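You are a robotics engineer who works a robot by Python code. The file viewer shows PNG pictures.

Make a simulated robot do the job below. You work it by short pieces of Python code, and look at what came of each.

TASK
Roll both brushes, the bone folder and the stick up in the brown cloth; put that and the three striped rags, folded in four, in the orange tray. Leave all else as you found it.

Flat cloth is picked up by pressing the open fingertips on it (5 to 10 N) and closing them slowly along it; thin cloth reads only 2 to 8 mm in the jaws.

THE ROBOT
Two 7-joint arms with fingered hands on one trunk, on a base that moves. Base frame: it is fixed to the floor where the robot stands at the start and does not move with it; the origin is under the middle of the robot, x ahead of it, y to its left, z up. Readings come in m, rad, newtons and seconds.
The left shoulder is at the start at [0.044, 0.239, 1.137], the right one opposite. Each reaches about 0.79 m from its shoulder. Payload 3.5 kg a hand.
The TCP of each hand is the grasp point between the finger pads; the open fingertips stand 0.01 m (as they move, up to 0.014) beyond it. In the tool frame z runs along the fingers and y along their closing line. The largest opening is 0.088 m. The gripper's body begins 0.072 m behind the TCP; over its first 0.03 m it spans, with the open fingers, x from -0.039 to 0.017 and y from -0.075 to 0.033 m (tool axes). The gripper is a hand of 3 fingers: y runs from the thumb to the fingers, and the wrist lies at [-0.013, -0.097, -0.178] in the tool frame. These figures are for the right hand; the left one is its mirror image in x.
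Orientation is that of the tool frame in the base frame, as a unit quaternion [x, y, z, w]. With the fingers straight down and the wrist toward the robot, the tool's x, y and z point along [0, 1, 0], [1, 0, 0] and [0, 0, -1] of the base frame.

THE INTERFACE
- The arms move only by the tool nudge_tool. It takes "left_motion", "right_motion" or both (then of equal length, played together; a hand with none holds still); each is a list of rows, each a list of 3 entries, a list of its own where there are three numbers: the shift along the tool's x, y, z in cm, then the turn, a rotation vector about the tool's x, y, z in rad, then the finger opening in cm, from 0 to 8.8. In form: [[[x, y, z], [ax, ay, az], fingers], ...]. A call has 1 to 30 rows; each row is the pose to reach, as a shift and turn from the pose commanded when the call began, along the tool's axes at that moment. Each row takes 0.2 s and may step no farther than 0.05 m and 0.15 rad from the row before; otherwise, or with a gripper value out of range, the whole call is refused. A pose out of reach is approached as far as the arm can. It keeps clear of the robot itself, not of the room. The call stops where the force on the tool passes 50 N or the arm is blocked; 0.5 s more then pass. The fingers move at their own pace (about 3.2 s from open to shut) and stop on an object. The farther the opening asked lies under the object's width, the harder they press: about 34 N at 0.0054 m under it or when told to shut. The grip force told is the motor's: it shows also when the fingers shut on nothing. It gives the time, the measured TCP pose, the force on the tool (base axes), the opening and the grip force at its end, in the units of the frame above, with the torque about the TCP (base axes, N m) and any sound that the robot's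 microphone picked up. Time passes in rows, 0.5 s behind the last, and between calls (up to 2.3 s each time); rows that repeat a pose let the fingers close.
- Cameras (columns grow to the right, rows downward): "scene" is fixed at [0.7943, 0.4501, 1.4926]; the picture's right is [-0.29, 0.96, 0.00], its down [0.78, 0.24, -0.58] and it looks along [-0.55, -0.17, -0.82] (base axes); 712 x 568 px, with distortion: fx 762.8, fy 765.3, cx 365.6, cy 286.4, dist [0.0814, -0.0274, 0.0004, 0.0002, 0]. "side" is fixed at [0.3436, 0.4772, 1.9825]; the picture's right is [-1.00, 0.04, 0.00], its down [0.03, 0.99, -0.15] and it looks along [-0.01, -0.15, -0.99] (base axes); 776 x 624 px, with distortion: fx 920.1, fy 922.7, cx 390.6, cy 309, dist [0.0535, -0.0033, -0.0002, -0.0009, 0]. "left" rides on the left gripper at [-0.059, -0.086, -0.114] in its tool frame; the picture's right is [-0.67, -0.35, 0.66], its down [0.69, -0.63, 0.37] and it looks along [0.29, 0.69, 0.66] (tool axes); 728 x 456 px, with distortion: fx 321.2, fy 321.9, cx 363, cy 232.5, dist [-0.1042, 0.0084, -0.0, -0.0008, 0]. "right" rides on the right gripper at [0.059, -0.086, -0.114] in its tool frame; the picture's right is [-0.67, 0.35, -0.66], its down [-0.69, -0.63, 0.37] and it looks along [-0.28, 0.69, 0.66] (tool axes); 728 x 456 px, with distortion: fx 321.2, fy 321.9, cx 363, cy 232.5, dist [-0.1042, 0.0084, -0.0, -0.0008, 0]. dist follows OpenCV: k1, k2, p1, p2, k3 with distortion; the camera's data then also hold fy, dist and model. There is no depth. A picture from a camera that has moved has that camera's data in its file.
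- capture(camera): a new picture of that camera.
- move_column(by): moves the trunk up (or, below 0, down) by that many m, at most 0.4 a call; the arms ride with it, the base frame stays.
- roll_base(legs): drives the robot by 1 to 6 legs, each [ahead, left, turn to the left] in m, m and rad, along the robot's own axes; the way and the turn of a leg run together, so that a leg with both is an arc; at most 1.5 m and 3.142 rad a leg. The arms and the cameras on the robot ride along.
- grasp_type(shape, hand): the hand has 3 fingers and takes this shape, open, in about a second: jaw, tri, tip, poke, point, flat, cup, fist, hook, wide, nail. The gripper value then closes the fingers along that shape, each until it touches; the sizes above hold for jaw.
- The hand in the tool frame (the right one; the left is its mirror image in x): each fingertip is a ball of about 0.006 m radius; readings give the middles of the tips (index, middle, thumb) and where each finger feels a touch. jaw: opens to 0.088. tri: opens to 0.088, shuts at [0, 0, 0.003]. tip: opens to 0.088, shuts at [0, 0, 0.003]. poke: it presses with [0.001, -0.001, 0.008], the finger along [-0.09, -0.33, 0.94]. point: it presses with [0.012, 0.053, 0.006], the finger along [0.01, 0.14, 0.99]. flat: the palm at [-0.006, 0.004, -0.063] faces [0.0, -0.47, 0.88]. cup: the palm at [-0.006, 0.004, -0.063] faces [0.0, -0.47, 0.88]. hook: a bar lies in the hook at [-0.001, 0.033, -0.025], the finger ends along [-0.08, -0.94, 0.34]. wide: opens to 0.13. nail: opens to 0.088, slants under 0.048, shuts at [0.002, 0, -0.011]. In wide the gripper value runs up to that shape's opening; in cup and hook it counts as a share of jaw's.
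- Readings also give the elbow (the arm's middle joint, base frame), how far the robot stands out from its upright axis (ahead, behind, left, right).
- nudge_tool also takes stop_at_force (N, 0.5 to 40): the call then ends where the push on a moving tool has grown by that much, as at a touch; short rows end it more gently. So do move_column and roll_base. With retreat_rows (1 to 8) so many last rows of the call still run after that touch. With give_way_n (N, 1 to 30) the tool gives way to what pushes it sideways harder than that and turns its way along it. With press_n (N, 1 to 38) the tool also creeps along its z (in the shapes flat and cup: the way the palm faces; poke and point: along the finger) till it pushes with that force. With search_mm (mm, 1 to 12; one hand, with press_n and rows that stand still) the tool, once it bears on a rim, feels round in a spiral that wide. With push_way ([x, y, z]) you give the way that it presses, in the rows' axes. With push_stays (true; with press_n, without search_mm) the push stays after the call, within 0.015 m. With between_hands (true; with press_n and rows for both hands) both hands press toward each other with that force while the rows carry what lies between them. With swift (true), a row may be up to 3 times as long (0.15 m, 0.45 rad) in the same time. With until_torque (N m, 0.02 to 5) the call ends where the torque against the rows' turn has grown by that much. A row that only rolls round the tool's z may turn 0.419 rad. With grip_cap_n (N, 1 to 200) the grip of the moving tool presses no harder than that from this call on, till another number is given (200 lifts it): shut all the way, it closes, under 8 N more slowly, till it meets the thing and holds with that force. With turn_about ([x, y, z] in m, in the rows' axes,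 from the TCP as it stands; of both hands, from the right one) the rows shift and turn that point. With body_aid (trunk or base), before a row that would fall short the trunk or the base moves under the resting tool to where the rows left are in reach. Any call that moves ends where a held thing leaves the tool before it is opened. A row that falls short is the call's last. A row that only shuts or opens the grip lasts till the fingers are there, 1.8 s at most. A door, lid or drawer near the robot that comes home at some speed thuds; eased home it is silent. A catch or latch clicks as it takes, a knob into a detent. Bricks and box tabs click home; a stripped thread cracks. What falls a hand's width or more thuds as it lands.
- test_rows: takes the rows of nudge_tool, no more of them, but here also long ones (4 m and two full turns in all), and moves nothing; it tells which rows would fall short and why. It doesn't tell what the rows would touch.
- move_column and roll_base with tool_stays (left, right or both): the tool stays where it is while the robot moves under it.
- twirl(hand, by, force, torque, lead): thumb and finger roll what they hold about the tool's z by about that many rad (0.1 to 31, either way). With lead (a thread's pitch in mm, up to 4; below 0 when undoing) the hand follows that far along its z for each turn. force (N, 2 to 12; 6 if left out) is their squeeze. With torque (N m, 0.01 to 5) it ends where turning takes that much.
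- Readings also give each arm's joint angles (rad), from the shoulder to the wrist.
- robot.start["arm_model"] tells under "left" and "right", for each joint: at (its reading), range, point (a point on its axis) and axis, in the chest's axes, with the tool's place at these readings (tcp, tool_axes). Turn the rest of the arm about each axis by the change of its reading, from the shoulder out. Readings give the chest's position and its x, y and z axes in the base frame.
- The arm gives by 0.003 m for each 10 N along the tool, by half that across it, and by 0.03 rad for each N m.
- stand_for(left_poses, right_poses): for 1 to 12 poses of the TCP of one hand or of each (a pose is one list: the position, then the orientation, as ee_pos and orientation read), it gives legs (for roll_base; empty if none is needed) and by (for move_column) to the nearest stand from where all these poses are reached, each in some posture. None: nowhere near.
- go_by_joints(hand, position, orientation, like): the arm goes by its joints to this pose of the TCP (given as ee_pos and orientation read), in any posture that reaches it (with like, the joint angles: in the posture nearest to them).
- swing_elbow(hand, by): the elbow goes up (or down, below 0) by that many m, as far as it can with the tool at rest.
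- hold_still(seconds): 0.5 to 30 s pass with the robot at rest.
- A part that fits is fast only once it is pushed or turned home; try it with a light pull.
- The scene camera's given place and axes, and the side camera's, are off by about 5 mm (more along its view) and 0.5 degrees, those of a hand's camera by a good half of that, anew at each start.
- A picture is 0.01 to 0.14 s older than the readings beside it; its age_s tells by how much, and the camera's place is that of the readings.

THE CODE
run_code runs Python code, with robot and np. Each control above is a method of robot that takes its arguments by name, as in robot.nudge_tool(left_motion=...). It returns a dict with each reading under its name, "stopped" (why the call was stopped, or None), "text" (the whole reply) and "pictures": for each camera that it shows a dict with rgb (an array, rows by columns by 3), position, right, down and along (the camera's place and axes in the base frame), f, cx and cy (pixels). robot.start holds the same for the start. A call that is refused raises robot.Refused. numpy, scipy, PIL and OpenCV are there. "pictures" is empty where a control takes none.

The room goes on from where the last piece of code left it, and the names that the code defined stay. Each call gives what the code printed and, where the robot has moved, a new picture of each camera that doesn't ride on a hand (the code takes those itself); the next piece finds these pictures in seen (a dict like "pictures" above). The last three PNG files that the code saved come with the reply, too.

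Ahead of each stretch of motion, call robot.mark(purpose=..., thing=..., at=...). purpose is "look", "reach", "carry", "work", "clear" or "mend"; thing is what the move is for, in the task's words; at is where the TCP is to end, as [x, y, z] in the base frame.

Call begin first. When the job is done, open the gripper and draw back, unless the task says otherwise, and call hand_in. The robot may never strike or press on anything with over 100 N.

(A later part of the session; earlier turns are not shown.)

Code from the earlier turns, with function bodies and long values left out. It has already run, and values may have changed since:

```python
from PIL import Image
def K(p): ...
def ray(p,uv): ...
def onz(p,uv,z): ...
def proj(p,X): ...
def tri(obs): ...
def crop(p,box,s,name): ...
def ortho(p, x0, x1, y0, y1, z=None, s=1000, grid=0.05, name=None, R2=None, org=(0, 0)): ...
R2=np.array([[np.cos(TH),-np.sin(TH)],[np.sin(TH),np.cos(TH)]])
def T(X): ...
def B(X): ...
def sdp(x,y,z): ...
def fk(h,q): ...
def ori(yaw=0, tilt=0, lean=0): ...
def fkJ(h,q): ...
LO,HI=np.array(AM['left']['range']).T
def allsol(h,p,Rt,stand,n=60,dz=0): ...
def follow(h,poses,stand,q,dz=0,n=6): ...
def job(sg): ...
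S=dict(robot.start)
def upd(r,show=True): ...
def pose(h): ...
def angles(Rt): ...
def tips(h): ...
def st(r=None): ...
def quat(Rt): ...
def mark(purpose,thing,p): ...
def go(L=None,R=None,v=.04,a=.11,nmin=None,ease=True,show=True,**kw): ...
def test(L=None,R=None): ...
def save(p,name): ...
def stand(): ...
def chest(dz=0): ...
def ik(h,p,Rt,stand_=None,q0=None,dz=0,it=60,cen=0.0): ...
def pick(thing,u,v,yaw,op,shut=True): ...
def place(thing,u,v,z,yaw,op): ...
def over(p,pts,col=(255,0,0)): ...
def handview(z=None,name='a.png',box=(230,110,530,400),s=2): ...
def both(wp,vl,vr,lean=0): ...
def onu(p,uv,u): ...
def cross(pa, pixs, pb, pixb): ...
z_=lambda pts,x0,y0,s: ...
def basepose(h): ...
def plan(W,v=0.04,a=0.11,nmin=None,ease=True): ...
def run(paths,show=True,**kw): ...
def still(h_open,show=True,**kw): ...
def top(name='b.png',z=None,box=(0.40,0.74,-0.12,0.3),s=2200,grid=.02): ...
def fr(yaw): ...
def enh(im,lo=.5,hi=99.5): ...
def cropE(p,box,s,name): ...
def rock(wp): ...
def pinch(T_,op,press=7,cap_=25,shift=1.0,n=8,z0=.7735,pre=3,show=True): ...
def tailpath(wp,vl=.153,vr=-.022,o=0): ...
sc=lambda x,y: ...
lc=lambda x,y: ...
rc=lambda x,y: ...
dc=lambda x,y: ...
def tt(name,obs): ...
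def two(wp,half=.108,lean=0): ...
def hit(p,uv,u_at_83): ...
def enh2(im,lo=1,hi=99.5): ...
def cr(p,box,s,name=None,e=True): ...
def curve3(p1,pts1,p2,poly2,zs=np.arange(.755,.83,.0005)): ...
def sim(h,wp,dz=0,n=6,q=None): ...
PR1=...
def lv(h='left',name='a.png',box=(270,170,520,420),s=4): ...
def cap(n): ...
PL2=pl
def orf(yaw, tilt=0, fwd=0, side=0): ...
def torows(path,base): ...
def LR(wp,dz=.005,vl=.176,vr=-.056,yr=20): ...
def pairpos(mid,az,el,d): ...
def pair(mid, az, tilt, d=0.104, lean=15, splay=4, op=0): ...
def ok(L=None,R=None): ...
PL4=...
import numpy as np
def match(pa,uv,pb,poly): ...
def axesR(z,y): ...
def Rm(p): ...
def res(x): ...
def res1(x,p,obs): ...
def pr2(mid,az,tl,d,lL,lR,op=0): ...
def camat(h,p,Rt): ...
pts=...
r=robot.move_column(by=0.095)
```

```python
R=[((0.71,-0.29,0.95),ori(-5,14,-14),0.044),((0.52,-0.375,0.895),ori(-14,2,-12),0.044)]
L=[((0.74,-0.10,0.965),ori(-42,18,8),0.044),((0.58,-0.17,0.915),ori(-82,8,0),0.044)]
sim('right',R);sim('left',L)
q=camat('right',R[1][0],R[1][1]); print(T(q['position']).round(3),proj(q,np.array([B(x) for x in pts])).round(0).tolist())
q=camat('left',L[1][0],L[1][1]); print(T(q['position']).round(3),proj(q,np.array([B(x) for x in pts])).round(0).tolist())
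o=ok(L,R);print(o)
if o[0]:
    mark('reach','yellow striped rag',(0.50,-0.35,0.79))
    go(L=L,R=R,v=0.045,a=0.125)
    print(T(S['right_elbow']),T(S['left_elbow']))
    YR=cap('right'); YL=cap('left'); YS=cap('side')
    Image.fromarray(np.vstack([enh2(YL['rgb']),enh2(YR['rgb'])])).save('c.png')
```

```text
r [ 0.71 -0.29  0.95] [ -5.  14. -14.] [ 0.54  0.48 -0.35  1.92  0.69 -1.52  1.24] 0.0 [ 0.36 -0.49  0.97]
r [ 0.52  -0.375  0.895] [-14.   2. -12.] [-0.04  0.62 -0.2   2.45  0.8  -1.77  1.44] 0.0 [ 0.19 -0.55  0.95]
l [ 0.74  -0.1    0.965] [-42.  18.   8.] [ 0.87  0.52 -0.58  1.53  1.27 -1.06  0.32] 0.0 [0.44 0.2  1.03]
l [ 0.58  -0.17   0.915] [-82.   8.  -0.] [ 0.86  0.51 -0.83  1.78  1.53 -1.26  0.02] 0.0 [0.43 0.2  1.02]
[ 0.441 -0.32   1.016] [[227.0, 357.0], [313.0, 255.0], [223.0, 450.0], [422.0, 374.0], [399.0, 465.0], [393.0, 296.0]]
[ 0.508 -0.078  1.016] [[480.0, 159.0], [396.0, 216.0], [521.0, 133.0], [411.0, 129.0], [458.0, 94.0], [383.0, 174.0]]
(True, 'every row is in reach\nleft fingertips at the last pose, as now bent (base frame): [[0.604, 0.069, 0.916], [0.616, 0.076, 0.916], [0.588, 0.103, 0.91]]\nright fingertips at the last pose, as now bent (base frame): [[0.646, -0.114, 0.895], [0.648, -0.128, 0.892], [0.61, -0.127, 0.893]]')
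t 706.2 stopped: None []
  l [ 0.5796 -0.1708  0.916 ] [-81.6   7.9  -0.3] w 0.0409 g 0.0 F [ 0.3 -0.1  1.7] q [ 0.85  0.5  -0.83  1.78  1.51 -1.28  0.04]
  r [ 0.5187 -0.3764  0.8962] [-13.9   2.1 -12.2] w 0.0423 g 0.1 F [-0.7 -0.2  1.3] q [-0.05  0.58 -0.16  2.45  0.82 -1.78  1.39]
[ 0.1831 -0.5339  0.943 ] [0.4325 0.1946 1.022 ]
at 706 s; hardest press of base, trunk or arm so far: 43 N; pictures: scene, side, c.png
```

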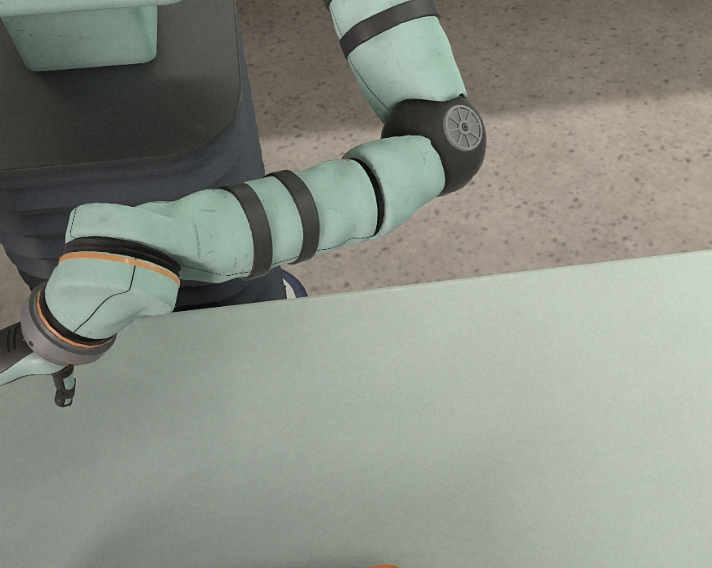

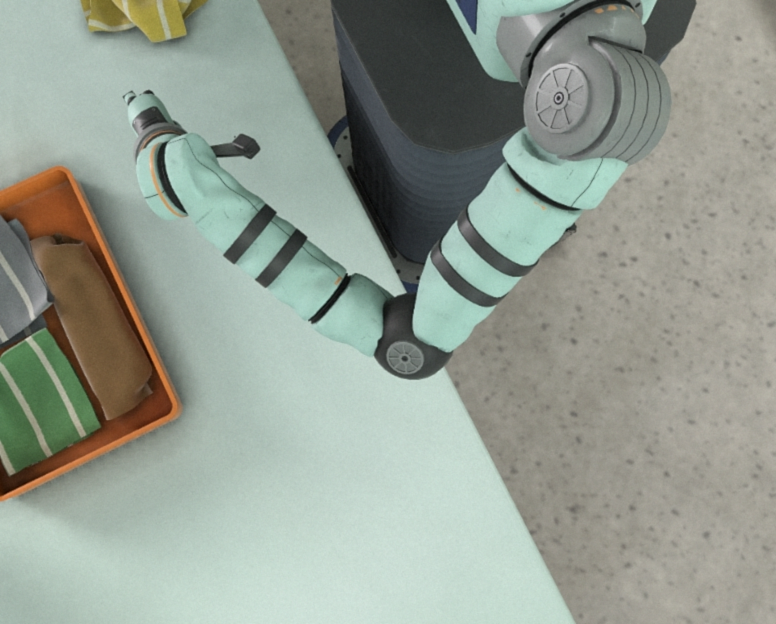

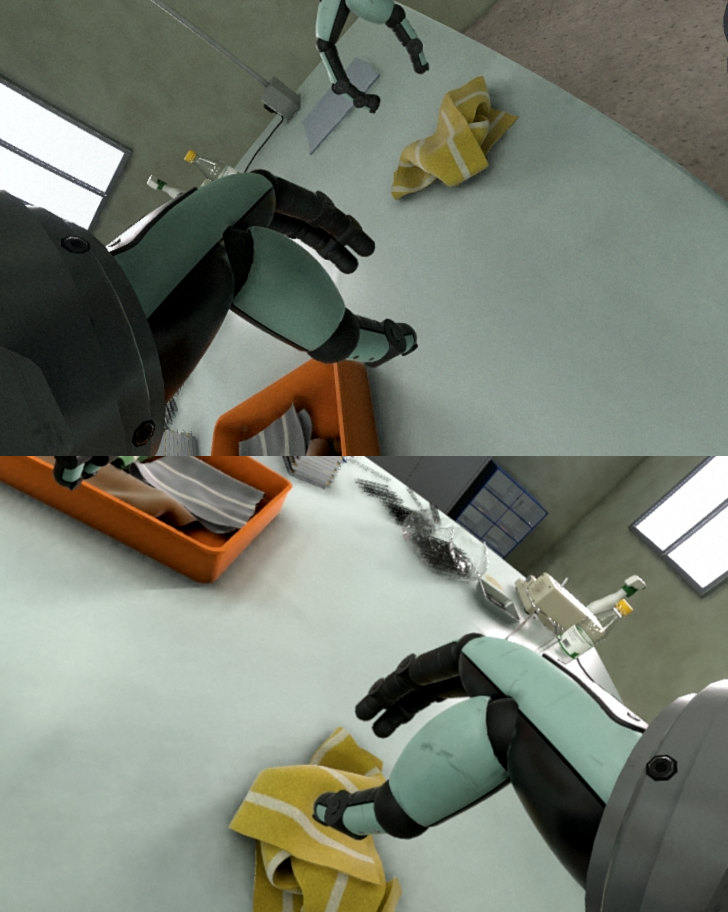

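```python
cr(YL,(380,65,530,210),7,'a.png')
cr(YR,(215,260,425,456),5,'b.png')
cr(YS,(70,0,220,60),7,'c.png');
```

```text
at 706 s; hardest press of base, trunk or arm so far: 43 N; pictures: a.png, b.png, c.png
```

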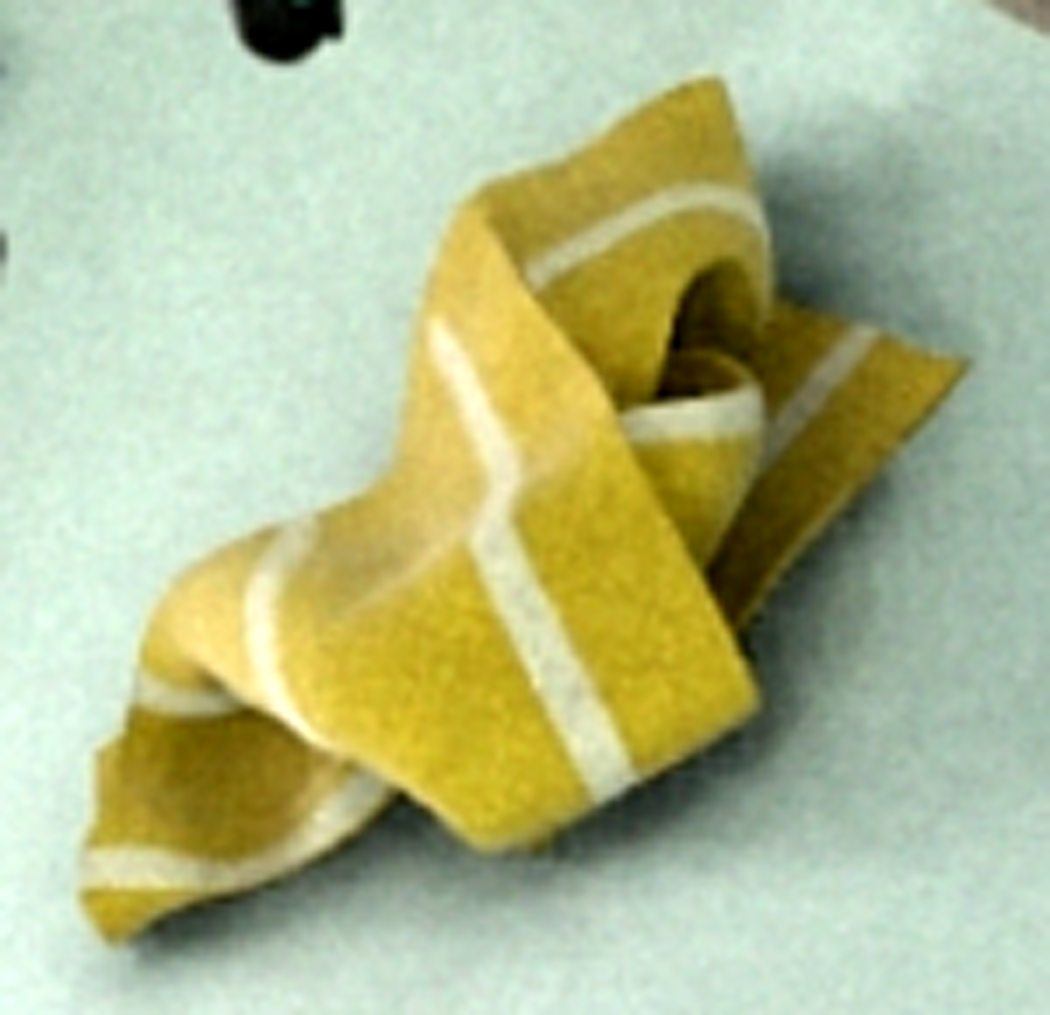

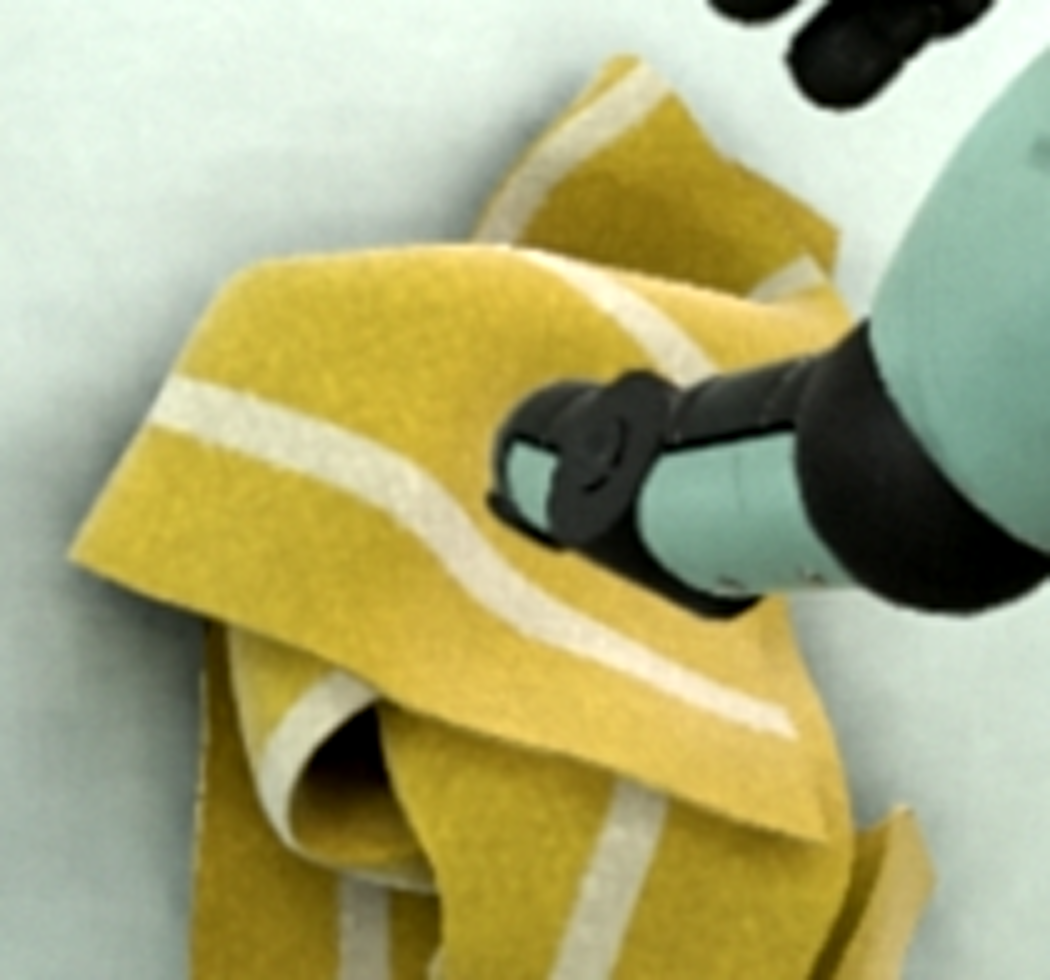

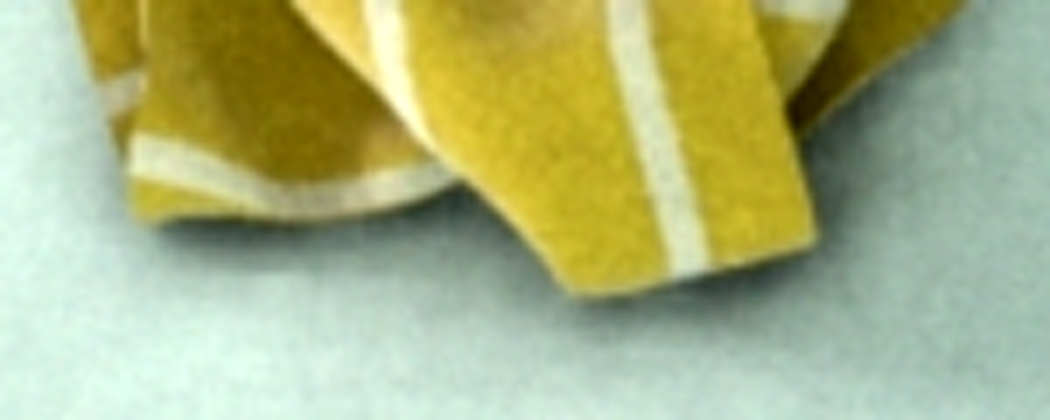

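```python
yl=lambda x,y:(YL,(380+x/7-.43,65+y/7-.43)); yr=lambda x,y:(YR,(215+x/5-.4,260+y/5-.4)); ys=lambda x,y:(YS,(70+x/7-.43,y/7-.43))
pl4=lambda x,y:(PL4,(580+x/5-.4,20+y/5-.4)); pr1=lambda x,y:(PR1,(200+x/3.5-.36,330+y/3.5-.36)); pl2=lambda x,y:(PL2,(440+x/7-.43,290+y/7-.43))
tt('fold tip',[yl(757,705),yr(70,555),ys(815,243)])
tt('fold tip2',[yl(485,850),yr(250,268),ys(578,295)])
tt('Ca',[yl(485,205),yr(825,840)])
tt('s1 end',[yl(435,320),yr(790,725)])
tt('s1 kink',[yl(490,530),yr(400,480)])
tt('s2 end',[yl(305,520),pl4(665,352)])
tt('s3 end',[yl(138,690),pl4(322,425),yr(815,265)])
tt('s4 end',[yl(83,866),pl4(140,612),yr(658,75),pr1(595,255)])
tt('lobe tip',[yl(115,940),pl4(110,712),yr(620,58),pr1(570,235)])
tt('Cb',[yl(100,750),pl4(200,465),yr(835,230),pr1(755,390)])
tt('Cc',[yl(968,360),pl2(965,130)]); print(T(onz(*yl(968,360),0.763)))
print(T(onz(*yl(870,330),0.763)))
tt('lobe2',[yl(715,80),pl2(690,-170)])
tt('tube',[yl(625,420),yr(375,690)])
for z in(0.77,0.79,0.81): print(z,T(onz(*yl(715,80),z)).round(3),T(onz(*yr(905,805),z)).round(3))
cr(YL,(425,68,505,138),13,'a.png')
cr(YR,(320,360,420,456),10,'b.png')
cr(PL2,(460,235,590,350),8,'c.png');
```

```text
fold tip [ 0.504  -0.3482  0.7706] [array([0.4, 0.3]), array([-0.6, -0.4]), array([-0.3, -0.7])]
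fold tip2 [ 0.5504 -0.3572  0.7755] [array([-0.5,  0.6]), array([-2.1,  1. ]), array([-0.8, -1. ])]
Ca [ 0.4855 -0.4532  0.8076] [array([-1.3,  0.5]), array([-1.2,  2.3])]
s1 end [ 0.5032 -0.4522  0.7975] [array([-0.3,  0.1]), array([-0.3,  0.5])]
s1 kink [ 0.5177 -0.3829  0.8039] [array([-0.3,  0.1]), array([-0.3,  0.4])]
s2 end [ 0.5457 -0.467   0.7743] [array([0.2, 0.8]), array([ 0.5, -1.4])]
s3 end [ 0.5916 -0.4596  0.7765] [array([-0.3,  0.9]), array([ 1.1, -1.1]), array([-0.1,  0.3])]
s4 end [ 0.6143 -0.4182  0.7813] [array([-0.1,  1.3]), array([ 1.9, -1.8]), array([ 0.2, -0. ]), array([-0.1, -0.2])]
lobe tip [ 0.6216 -0.4136  0.768 ] [array([-1.3,  1.5]), array([-0.3, -3.4]), array([-1.4,  1.4]), array([-1.2,  1.4])]
Cb [ 0.6101 -0.4719  0.7633] [array([-0.4,  1.6]), array([ 2.3, -1.6]), array([ 0.8, -0.1]), array([-0.6,  0.2])]
Cc [ 0.4485 -0.3666  0.7821] [array([ 0.4, -1.3]), array([-0.2,  1.2])]
[ 0.4452 -0.3888  0.763 ]
[ 0.4511 -0.4115  0.763 ]
lobe2 [ 0.472  -0.2411  0.922 ] [array([ 7.6, -9.9]), array([-4.9,  7.2])]
tube [ 0.4919 -0.3883  0.7988] [array([-0.4,  0.1]), array([-0.4,  0.6])]
0.77 [ 0.435 -0.493  0.77 ] [ 0.504 -0.493  0.77 ]
0.79 [ 0.441 -0.46   0.79 ] [ 0.499 -0.479  0.79 ]
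0.81 [ 0.446 -0.426  0.81 ] [ 0.494 -0.465  0.81 ]
at 706 s; hardest press of base, trunk or arm so far: 43 N; pictures: a.png, b.png, c.png
```

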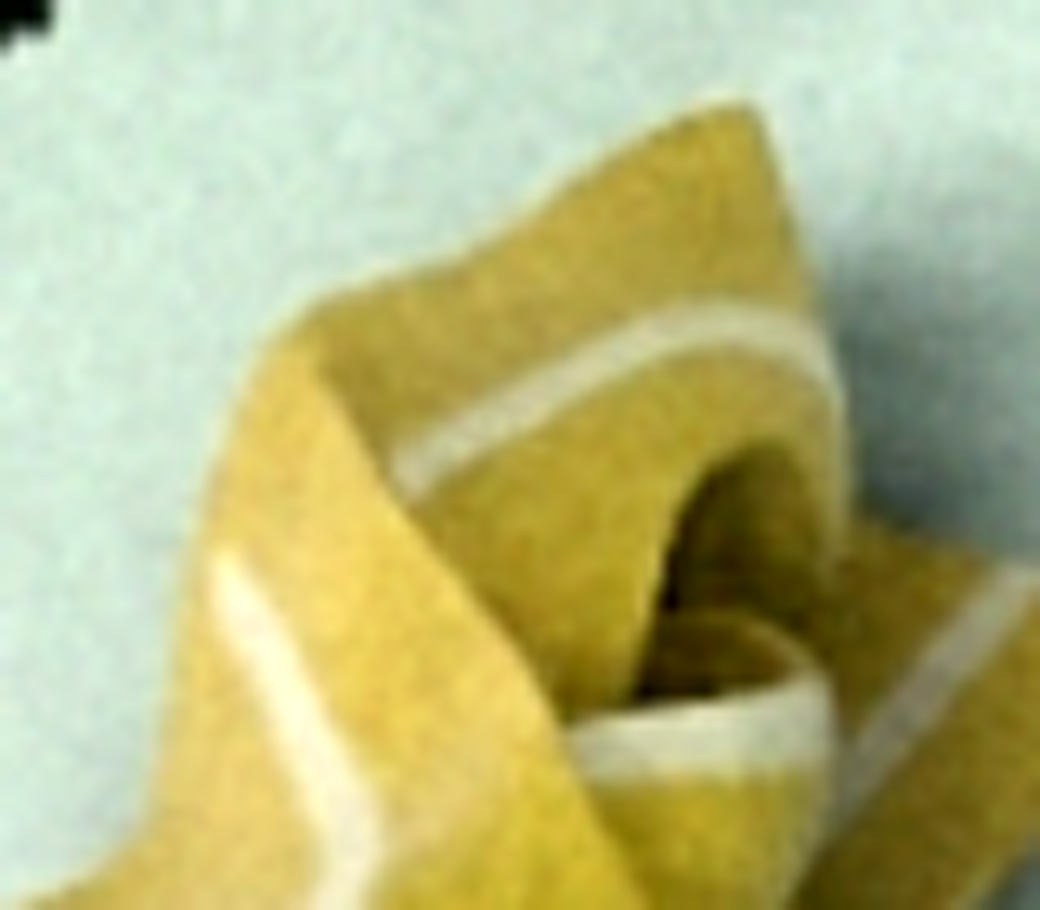

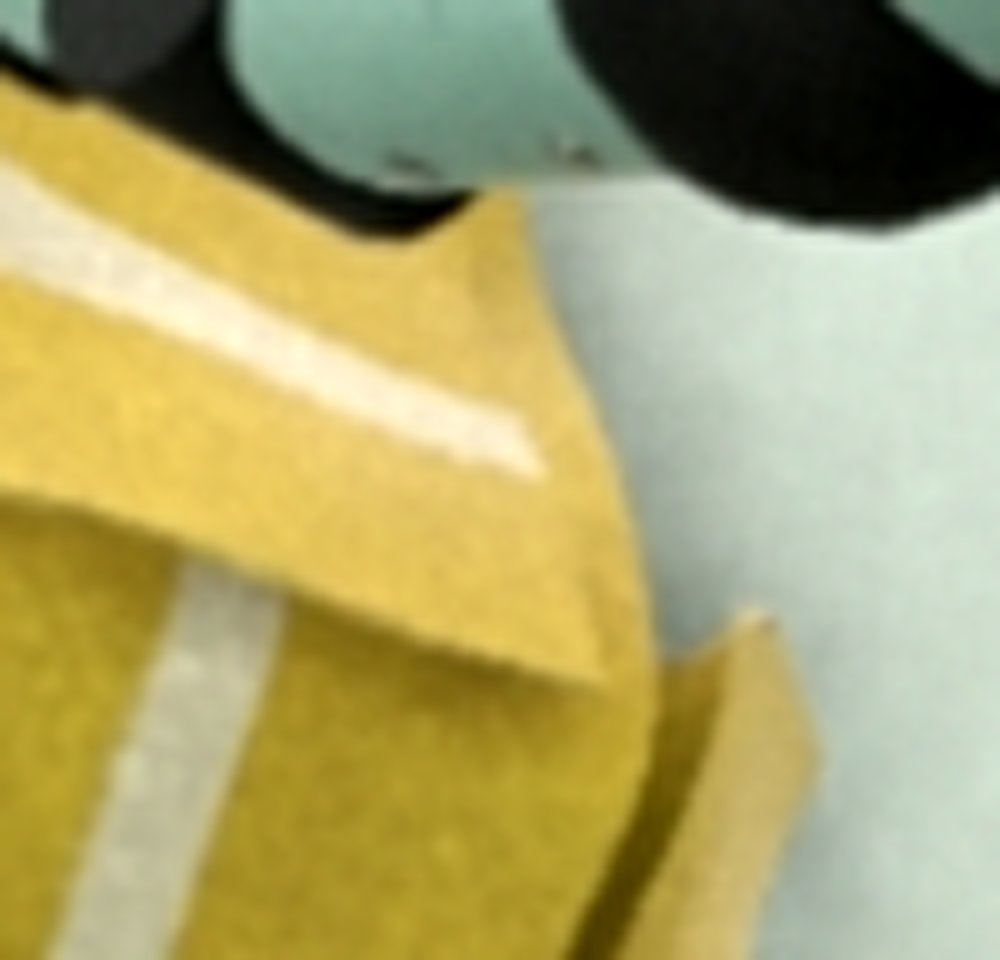

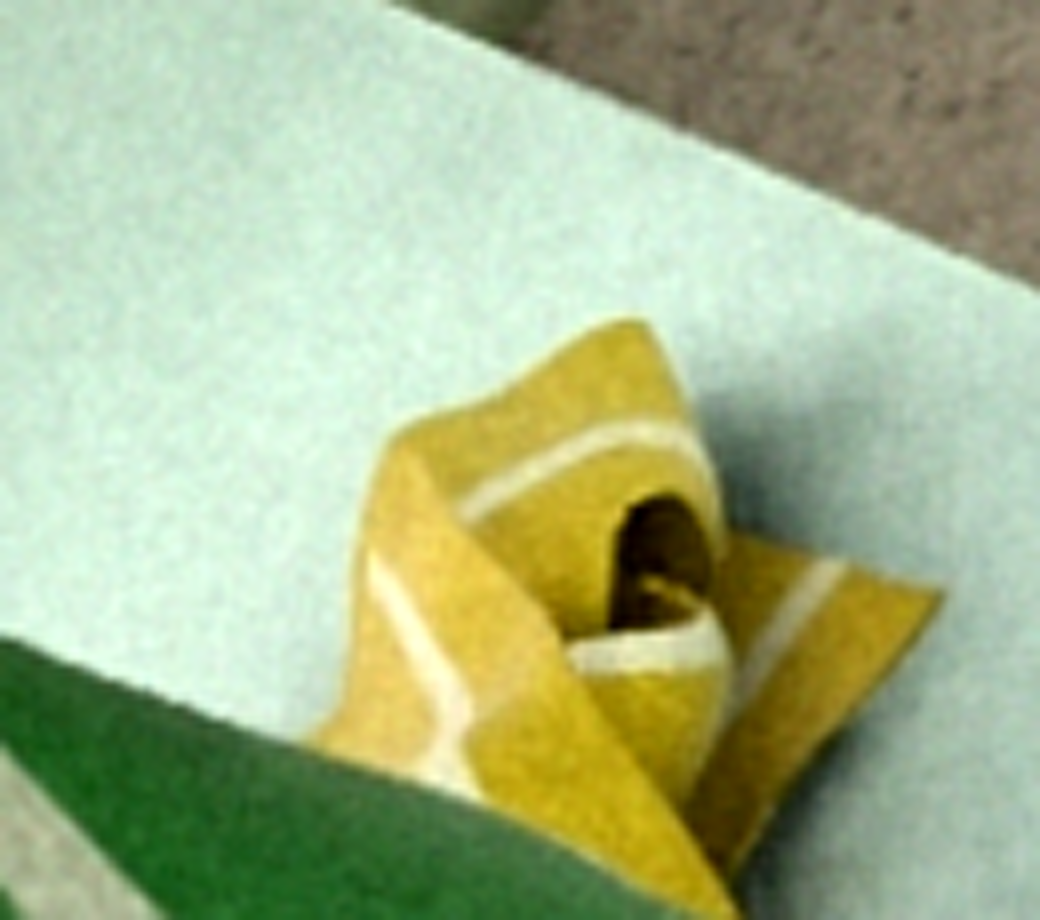

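```python
def curve_tri(A,Bc,zs=np.arange(0.755,0.83,0.0005)):
    # A: list of obs; Bc: polyline of obs in other camera
    pb=Bc[0][0]; P=np.array([o[1] for o in Bc],float)
    D=np.vstack([np.linspace(P[i],P[i+1],60) for i in range(len(P)-1)])
    for p,uv in A:
        X=np.array([onz(p,uv,z) for z in zs]); U=proj(pb,X)
        d=np.linalg.norm(U[:,None]-D[None],axis=2).min(1); i=d.argmin(); print(T(X[i]).round(4),d[i].round(2))
eL=[yl(738,632),yl(770,585),yl(830,515),yl(900,450),yl(968,362)]
eR=[yr(207,625),yr(203,700),yr(203,790),yr(192,900),yr(190,975)]
eS=[ys(800,135),ys(850,90),ys(910,50),ys(965,10)]
print('R vs L');curve_tri(eR,eL)
print('S vs L');curve_tri(eS,eL)
print('stripe');curve_tri([yr(363,890),yr(363,975)],[yl(768,450),yl(810,395),yl(870,330)])
print('top long edge');curve_tri([yr(150,598),yr(230,625),yr(380,690),yr(500,735),yr(640,780),yr(740,815)],[yl(757,705),yl(690,560),yl(620,420),yl(590,370),yl(530,290),yl(485,205)])
print('stripe on hump');curve_tri([yr(640,795),yr(610,885),yr(580,975)],[yl(530,280),yl(620,225),yl(700,195),yl(750,210)])
ortho(YL,0.40,0.66,-0.54,-0.30,z=0.765,s=3500,name='a.png',R2=R2,grid=.02)
ortho(YR,0.40,0.66,-0.54,-0.30,z=0.78,s=3500,name='b.png',R2=R2,grid=.02);
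```

```text
R vs L
[ 0.5015 -0.3712  0.7665] 2.43
[ 0.4917 -0.3741  0.7655] 0.04
[ 0.4804 -0.378   0.765 ] 0.03
[ 0.4667 -0.3811  0.764 ] 0.08
[ 0.4577 -0.3837  0.7635] 0.11
S vs L
[ 0.4971 -0.3712  0.766 ] 0.07
[ 0.4842 -0.3748  0.767 ] 0.09
[ 0.47   -0.3768  0.7675] 0.13
[ 0.4566 -0.3795  0.7675] 0.06
stripe
[ 0.4733 -0.4049  0.7635] 0.09
[ 0.4626 -0.4075  0.7645] 0.11
top long edge
[ 0.5026 -0.362   0.7665] 0.08
[ 0.497  -0.3695  0.7895] 0.09
[ 0.4919 -0.3883  0.8015] 0.02
[ 0.49   -0.4047  0.8045] 0.06
[ 0.4881 -0.4231  0.81  ] 0.06
[ 0.4855 -0.4345  0.8175] 0.38
stripe on hump
[ 0.487  -0.4252  0.8065] 0.12
[ 0.4758 -0.4239  0.8045] 0.06
[ 0.4652 -0.4237  0.8005] 0.04
at 706 s; hardest press of base, trunk or arm so far: 43 N; pictures: a.png, b.png
```

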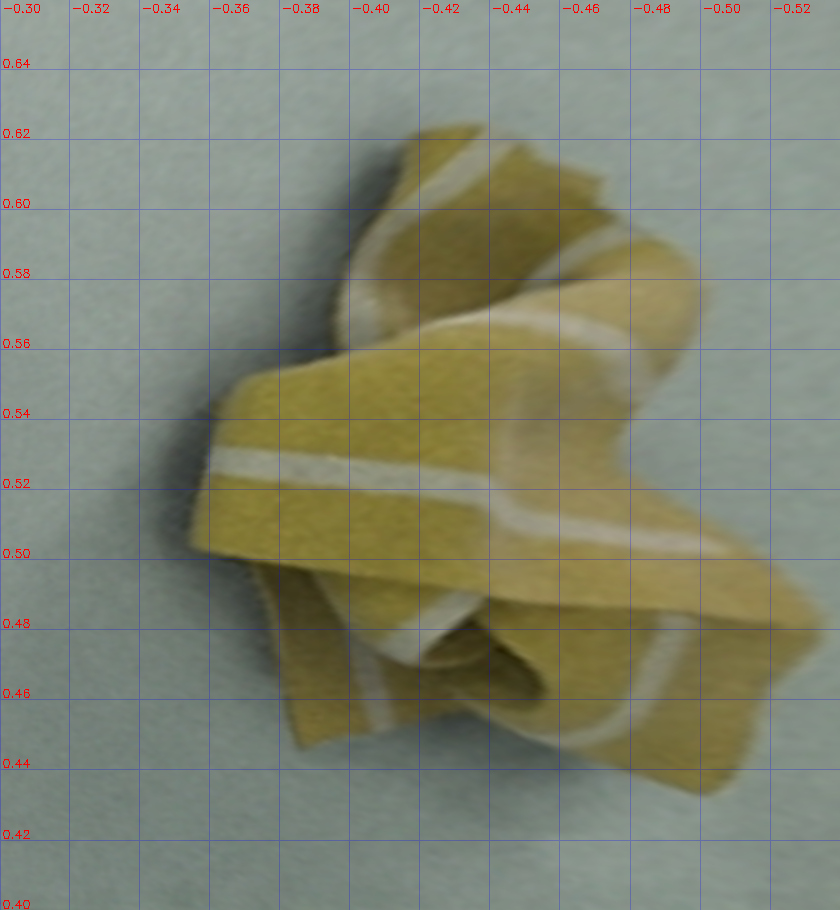

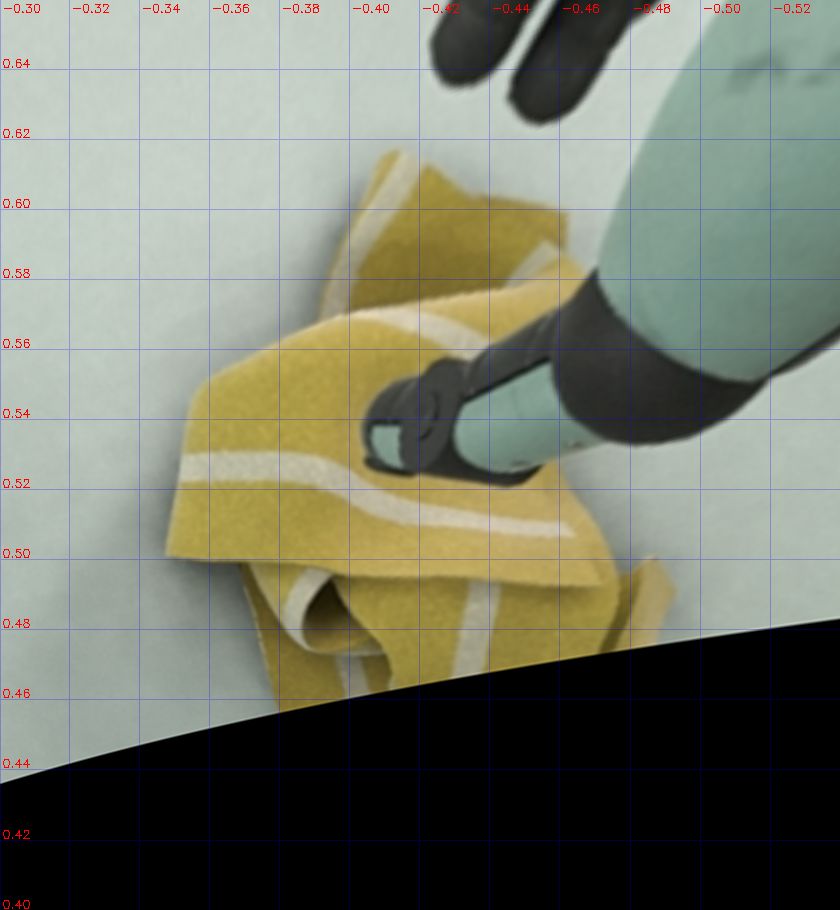

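```python
eL=[yl(435,320),yl(410,380),yl(398,450),yl(380,485),yl(305,515),yl(250,535),yl(190,570),yl(155,605),yl(140,660),yl(135,700),yl(120,738)]
e4=[pl4(735,368),pl4(665,350),pl4(600,337),pl4(540,328),pl4(480,325),pl4(430,342),pl4(380,372),pl4(340,405),pl4(300,445),pl4(250,495),pl4(200,548),pl4(155,590)]
curve_tri(e4,eL)
print(T(onz(YL,(310,152),0.762)),T(onz(YL,(340,110),0.762)),T(onz(YL,(380,75),0.762)))
for hd in (80,90,100):
    h=np.array([np.cos(np.radians(hd)),np.sin(np.radians(hd)),0]); g=np.array([0.568,-0.435,0.788])
    wp=[(np.array([0.545,-0.47,0.875]),ori(35,18,-8),0.044),(g-0.06*h+[0,0,0.03],ori(hd,40,0),0.044),(g,ori(hd,42,0),0.044)]
    sim('right',wp); print(ok(R=wp)[0])
    q=camat('right',wp[1][0],wp[1][1]); print(T(q['position']).round(3),proj(q,np.array([B(x) for x in [(0.568,-0.467,0.782),(0.4855,-0.453,0.807),(0.61,-0.472,0.763)]])).round(0).tolist())
```

```text
[ 0.5483 -0.3894  0.8295] 0.07
[ 0.5527 -0.4077  0.819 ] 0.05
[ 0.5579 -0.4246  0.8095] 0.04
[ 0.5637 -0.4392  0.8015] 0.04
[ 0.5703 -0.4565  0.791 ] 0.02
[ 0.5769 -0.4566  0.7895] 0.02
[ 0.5839 -0.461   0.7825] 0.05
[ 0.5898 -0.4613  0.7775] 0.05
[ 0.5954 -0.4533  0.7775] 0.04
[ 0.603  -0.4512  0.771 ] 4.77
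[ 0.6111 -0.4492  0.7635] 12.22
[ 0.6181 -0.4452  0.7595] 18.58
[ 0.7897 -0.7976  0.762 ] [ 0.6734 -0.8423  0.762 ] [ 0.5481 -0.8047  0.762 ]
r [ 0.545 -0.47   0.875] [35. 18. -8.] [-0.16  1.14 -0.09  1.93  1.89 -0.69 -0.48] 0.0 [ 0.17 -0.65  1.07]
r [ 0.558 -0.494  0.818] [80. 40. -0.] [ 0.3   0.75 -0.03  0.93  2.77 -2.04 -1.2 ] 0.0 [ 0.29 -0.57  0.99]
r [ 0.568 -0.435  0.788] [80. 42. -0.] [ 0.32  0.53  0.13  0.94  2.54 -2.05 -1.17] 0.0 [ 0.3  -0.53  0.95]
True
[ 0.475 -0.621  0.85 ] [[306.0, 321.0], [222.0, 183.0], [333.0, 379.0]]
r [ 0.545 -0.47   0.875] [35. 18. -8.] [-0.16  1.14 -0.09  1.93  1.89 -0.69 -0.48] 0.0 [ 0.17 -0.65  1.07]
r [ 0.568 -0.495  0.818] [90. 40. -0.] [ 0.53  0.68  0.04  0.61  2.81 -2.47 -1.05] 0.0001 [ 0.35 -0.55  1.  ]
r [ 0.568 -0.435  0.788] [90. 42. -0.] [ 0.48  0.53  0.14  0.71  2.61 -2.36 -1.1 ] 0.0 [ 0.34 -0.52  0.97]
True
[ 0.509 -0.634  0.85 ] [[299.0, 315.0], [223.0, 175.0], [328.0, 383.0]]
r [ 0.545 -0.47   0.875] [35. 18. -8.] [-0.16  1.14 -0.09  1.93  1.89 -0.69 -0.48] 0.0 [ 0.17 -0.65  1.07]
r [ 0.578 -0.494  0.818] [100.  40.  -0.] [ 0.86  0.66 -0.01  0.08  2.8  -2.81 -1.11] 0.0107 [ 0.41 -0.53  1.05]
r [ 0.568 -0.435  0.788] [100.  42.   0.] [ 0.74  0.51  0.29  0.27  2.52 -2.75 -1.07] 0.0002 [ 0.41 -0.5   1.02]
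False
[ 0.544 -0.641  0.85 ] [[292.0, 308.0], [227.0, 171.0], [320.0, 384.0]]
at 706 s; hardest press of base, trunk or arm so far: 43 N; pictures: scene, side
```

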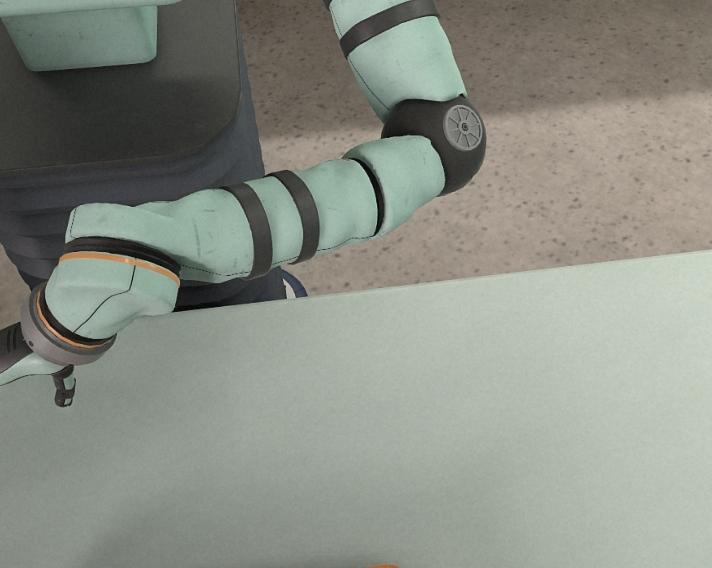

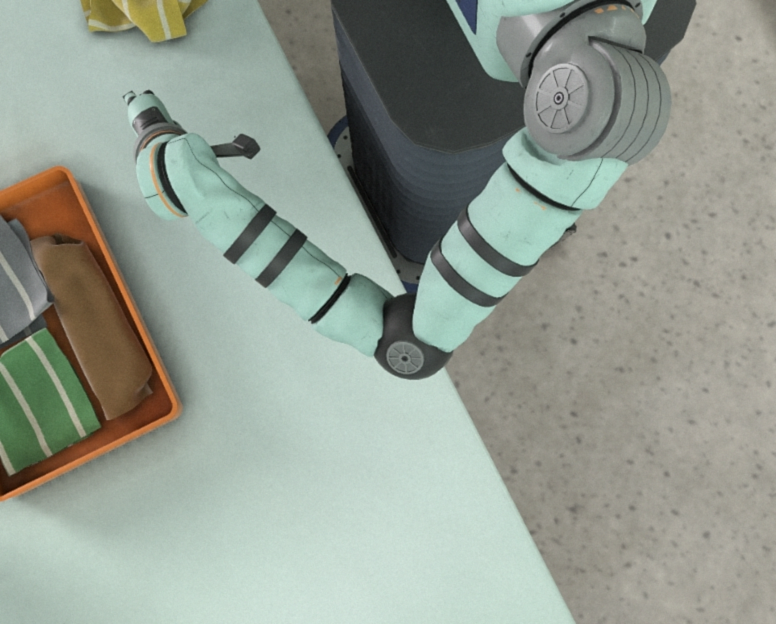

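```python
R=[((0.535,-0.455,0.885),ori(30,16,-7),0.044),((0.556,-0.507,0.825),ori(76,37,0),0.044)]
sim('right',R); o=ok(R=R); print(o)
if o[0]:
    mark('reach','yellow striped rag',(0.57,-0.44,0.79))
    go(R=R,v=0.04,a=0.125)
    print(T(S['right_elbow']))
    YR2=cap('right'); YL2=cap('left')
    Image.fromarray(np.vstack([enh2(YL2['rgb']),enh2(YR2['rgb'])])).save('c.png')
    cr(YR2,(170,140,400,420),3.6,'a.png')
```

```text
r [ 0.535 -0.455  0.885] [30. 16. -7.] [-0.21  1.16 -0.08  2.08  1.54 -0.64 -0.1 ] 0.0 [ 0.16 -0.65  1.08]
r [ 0.556 -0.507  0.825] [76. 37. -0.] [ 0.23  0.8  -0.02  1.05  2.72 -1.89 -1.21] 0.0 [ 0.27 -0.59  0.99]
(True, 'every row is in reach\nright fingertips at the last pose, as now bent (base frame): [[0.707, -0.203, 0.84], [0.721, -0.201, 0.84], [0.72, -0.247, 0.805]]')
t 710.1 stopped: None []
  l [ 0.5799 -0.1713  0.9157] [-81.5   7.8  -0.2] w 0.0409 g 0.1 F [ 0.2 -0.1  1.9] q [ 0.85  0.5  -0.83  1.78  1.51 -1.28  0.04]
  r [ 0.5558 -0.5063  0.825 ] [75.9 37.2 -0. ] w 0.0423 g 0.0 F [-1.4 -0.8  0.8] q [ 0.22  0.8  -0.01  1.06  2.72 -1.89 -1.2 ]
[ 0.2657 -0.5864  0.996 ]
at 710 s; hardest press of base, trunk or arm so far: 43 N; pictures: scene, side, c.png, a.png
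```

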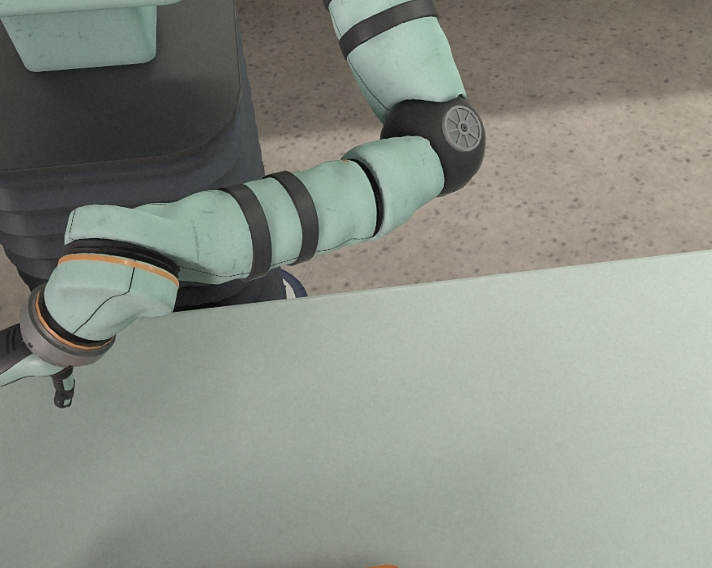

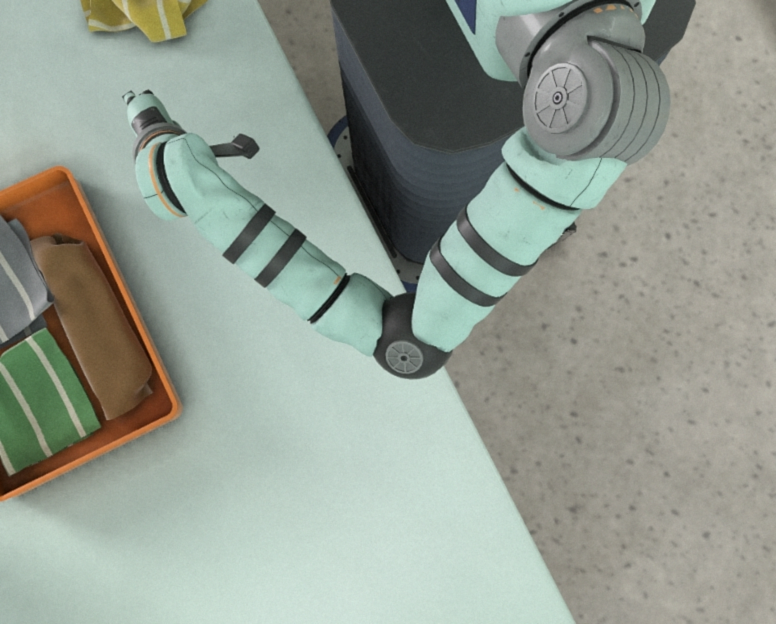

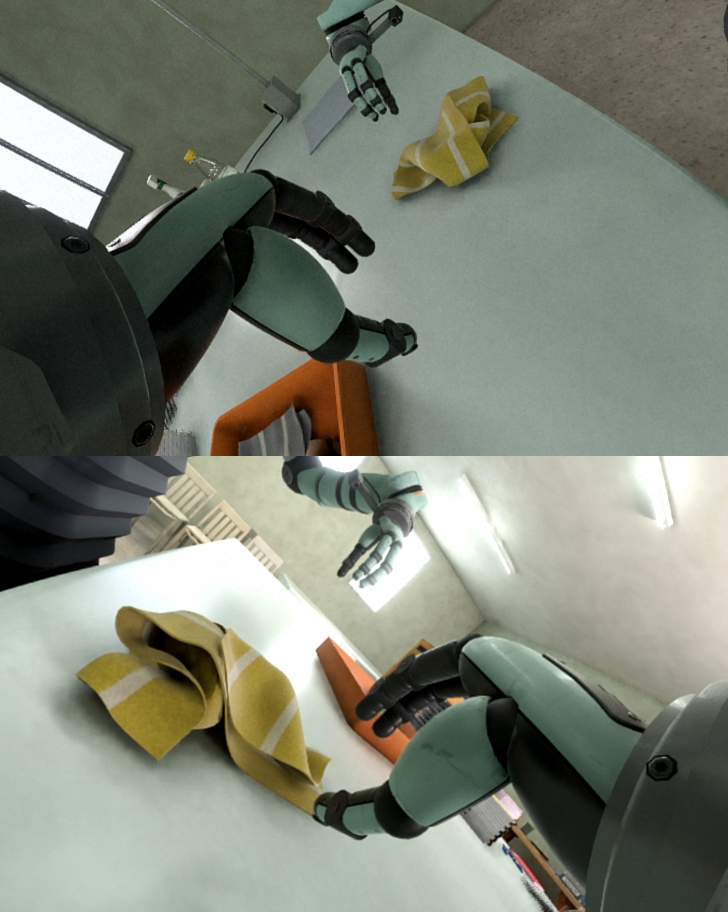

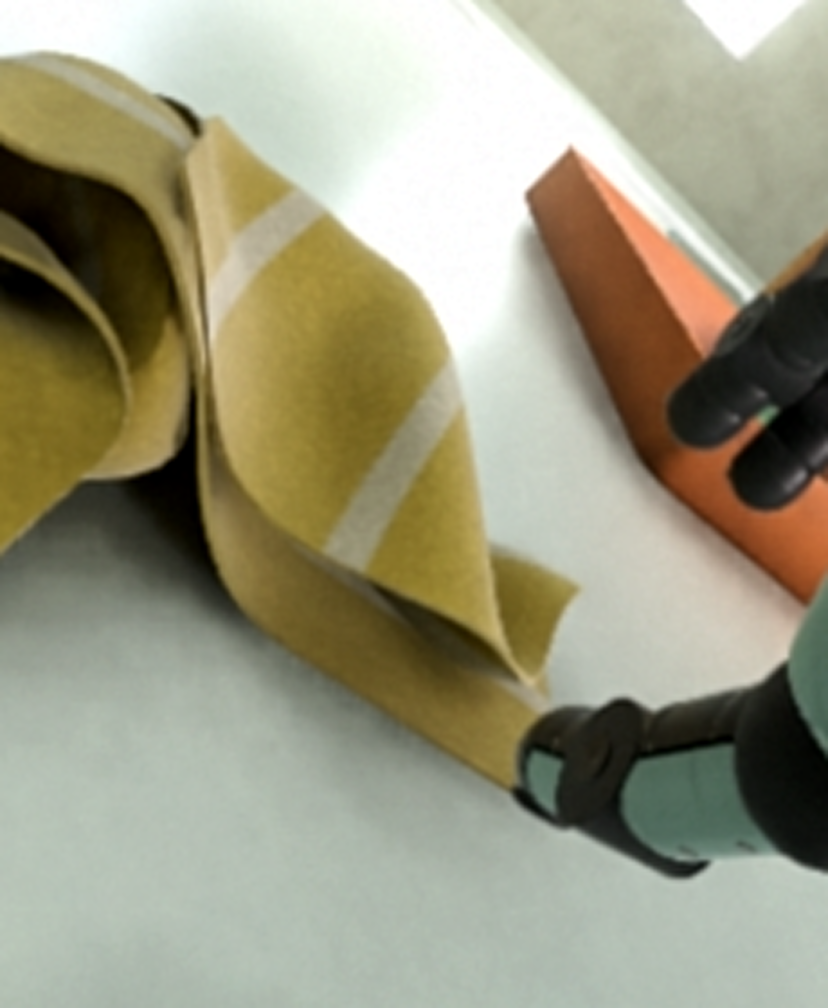

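```python
cr(YR2,(65,135,255,320),5.5,'a.png')
cr(YR2,(190,150,350,380),4.5,'b.png');
```

```text
at 710 s; hardest press of base, trunk or arm so far: 43 N; pictures: a.png, b.png
```

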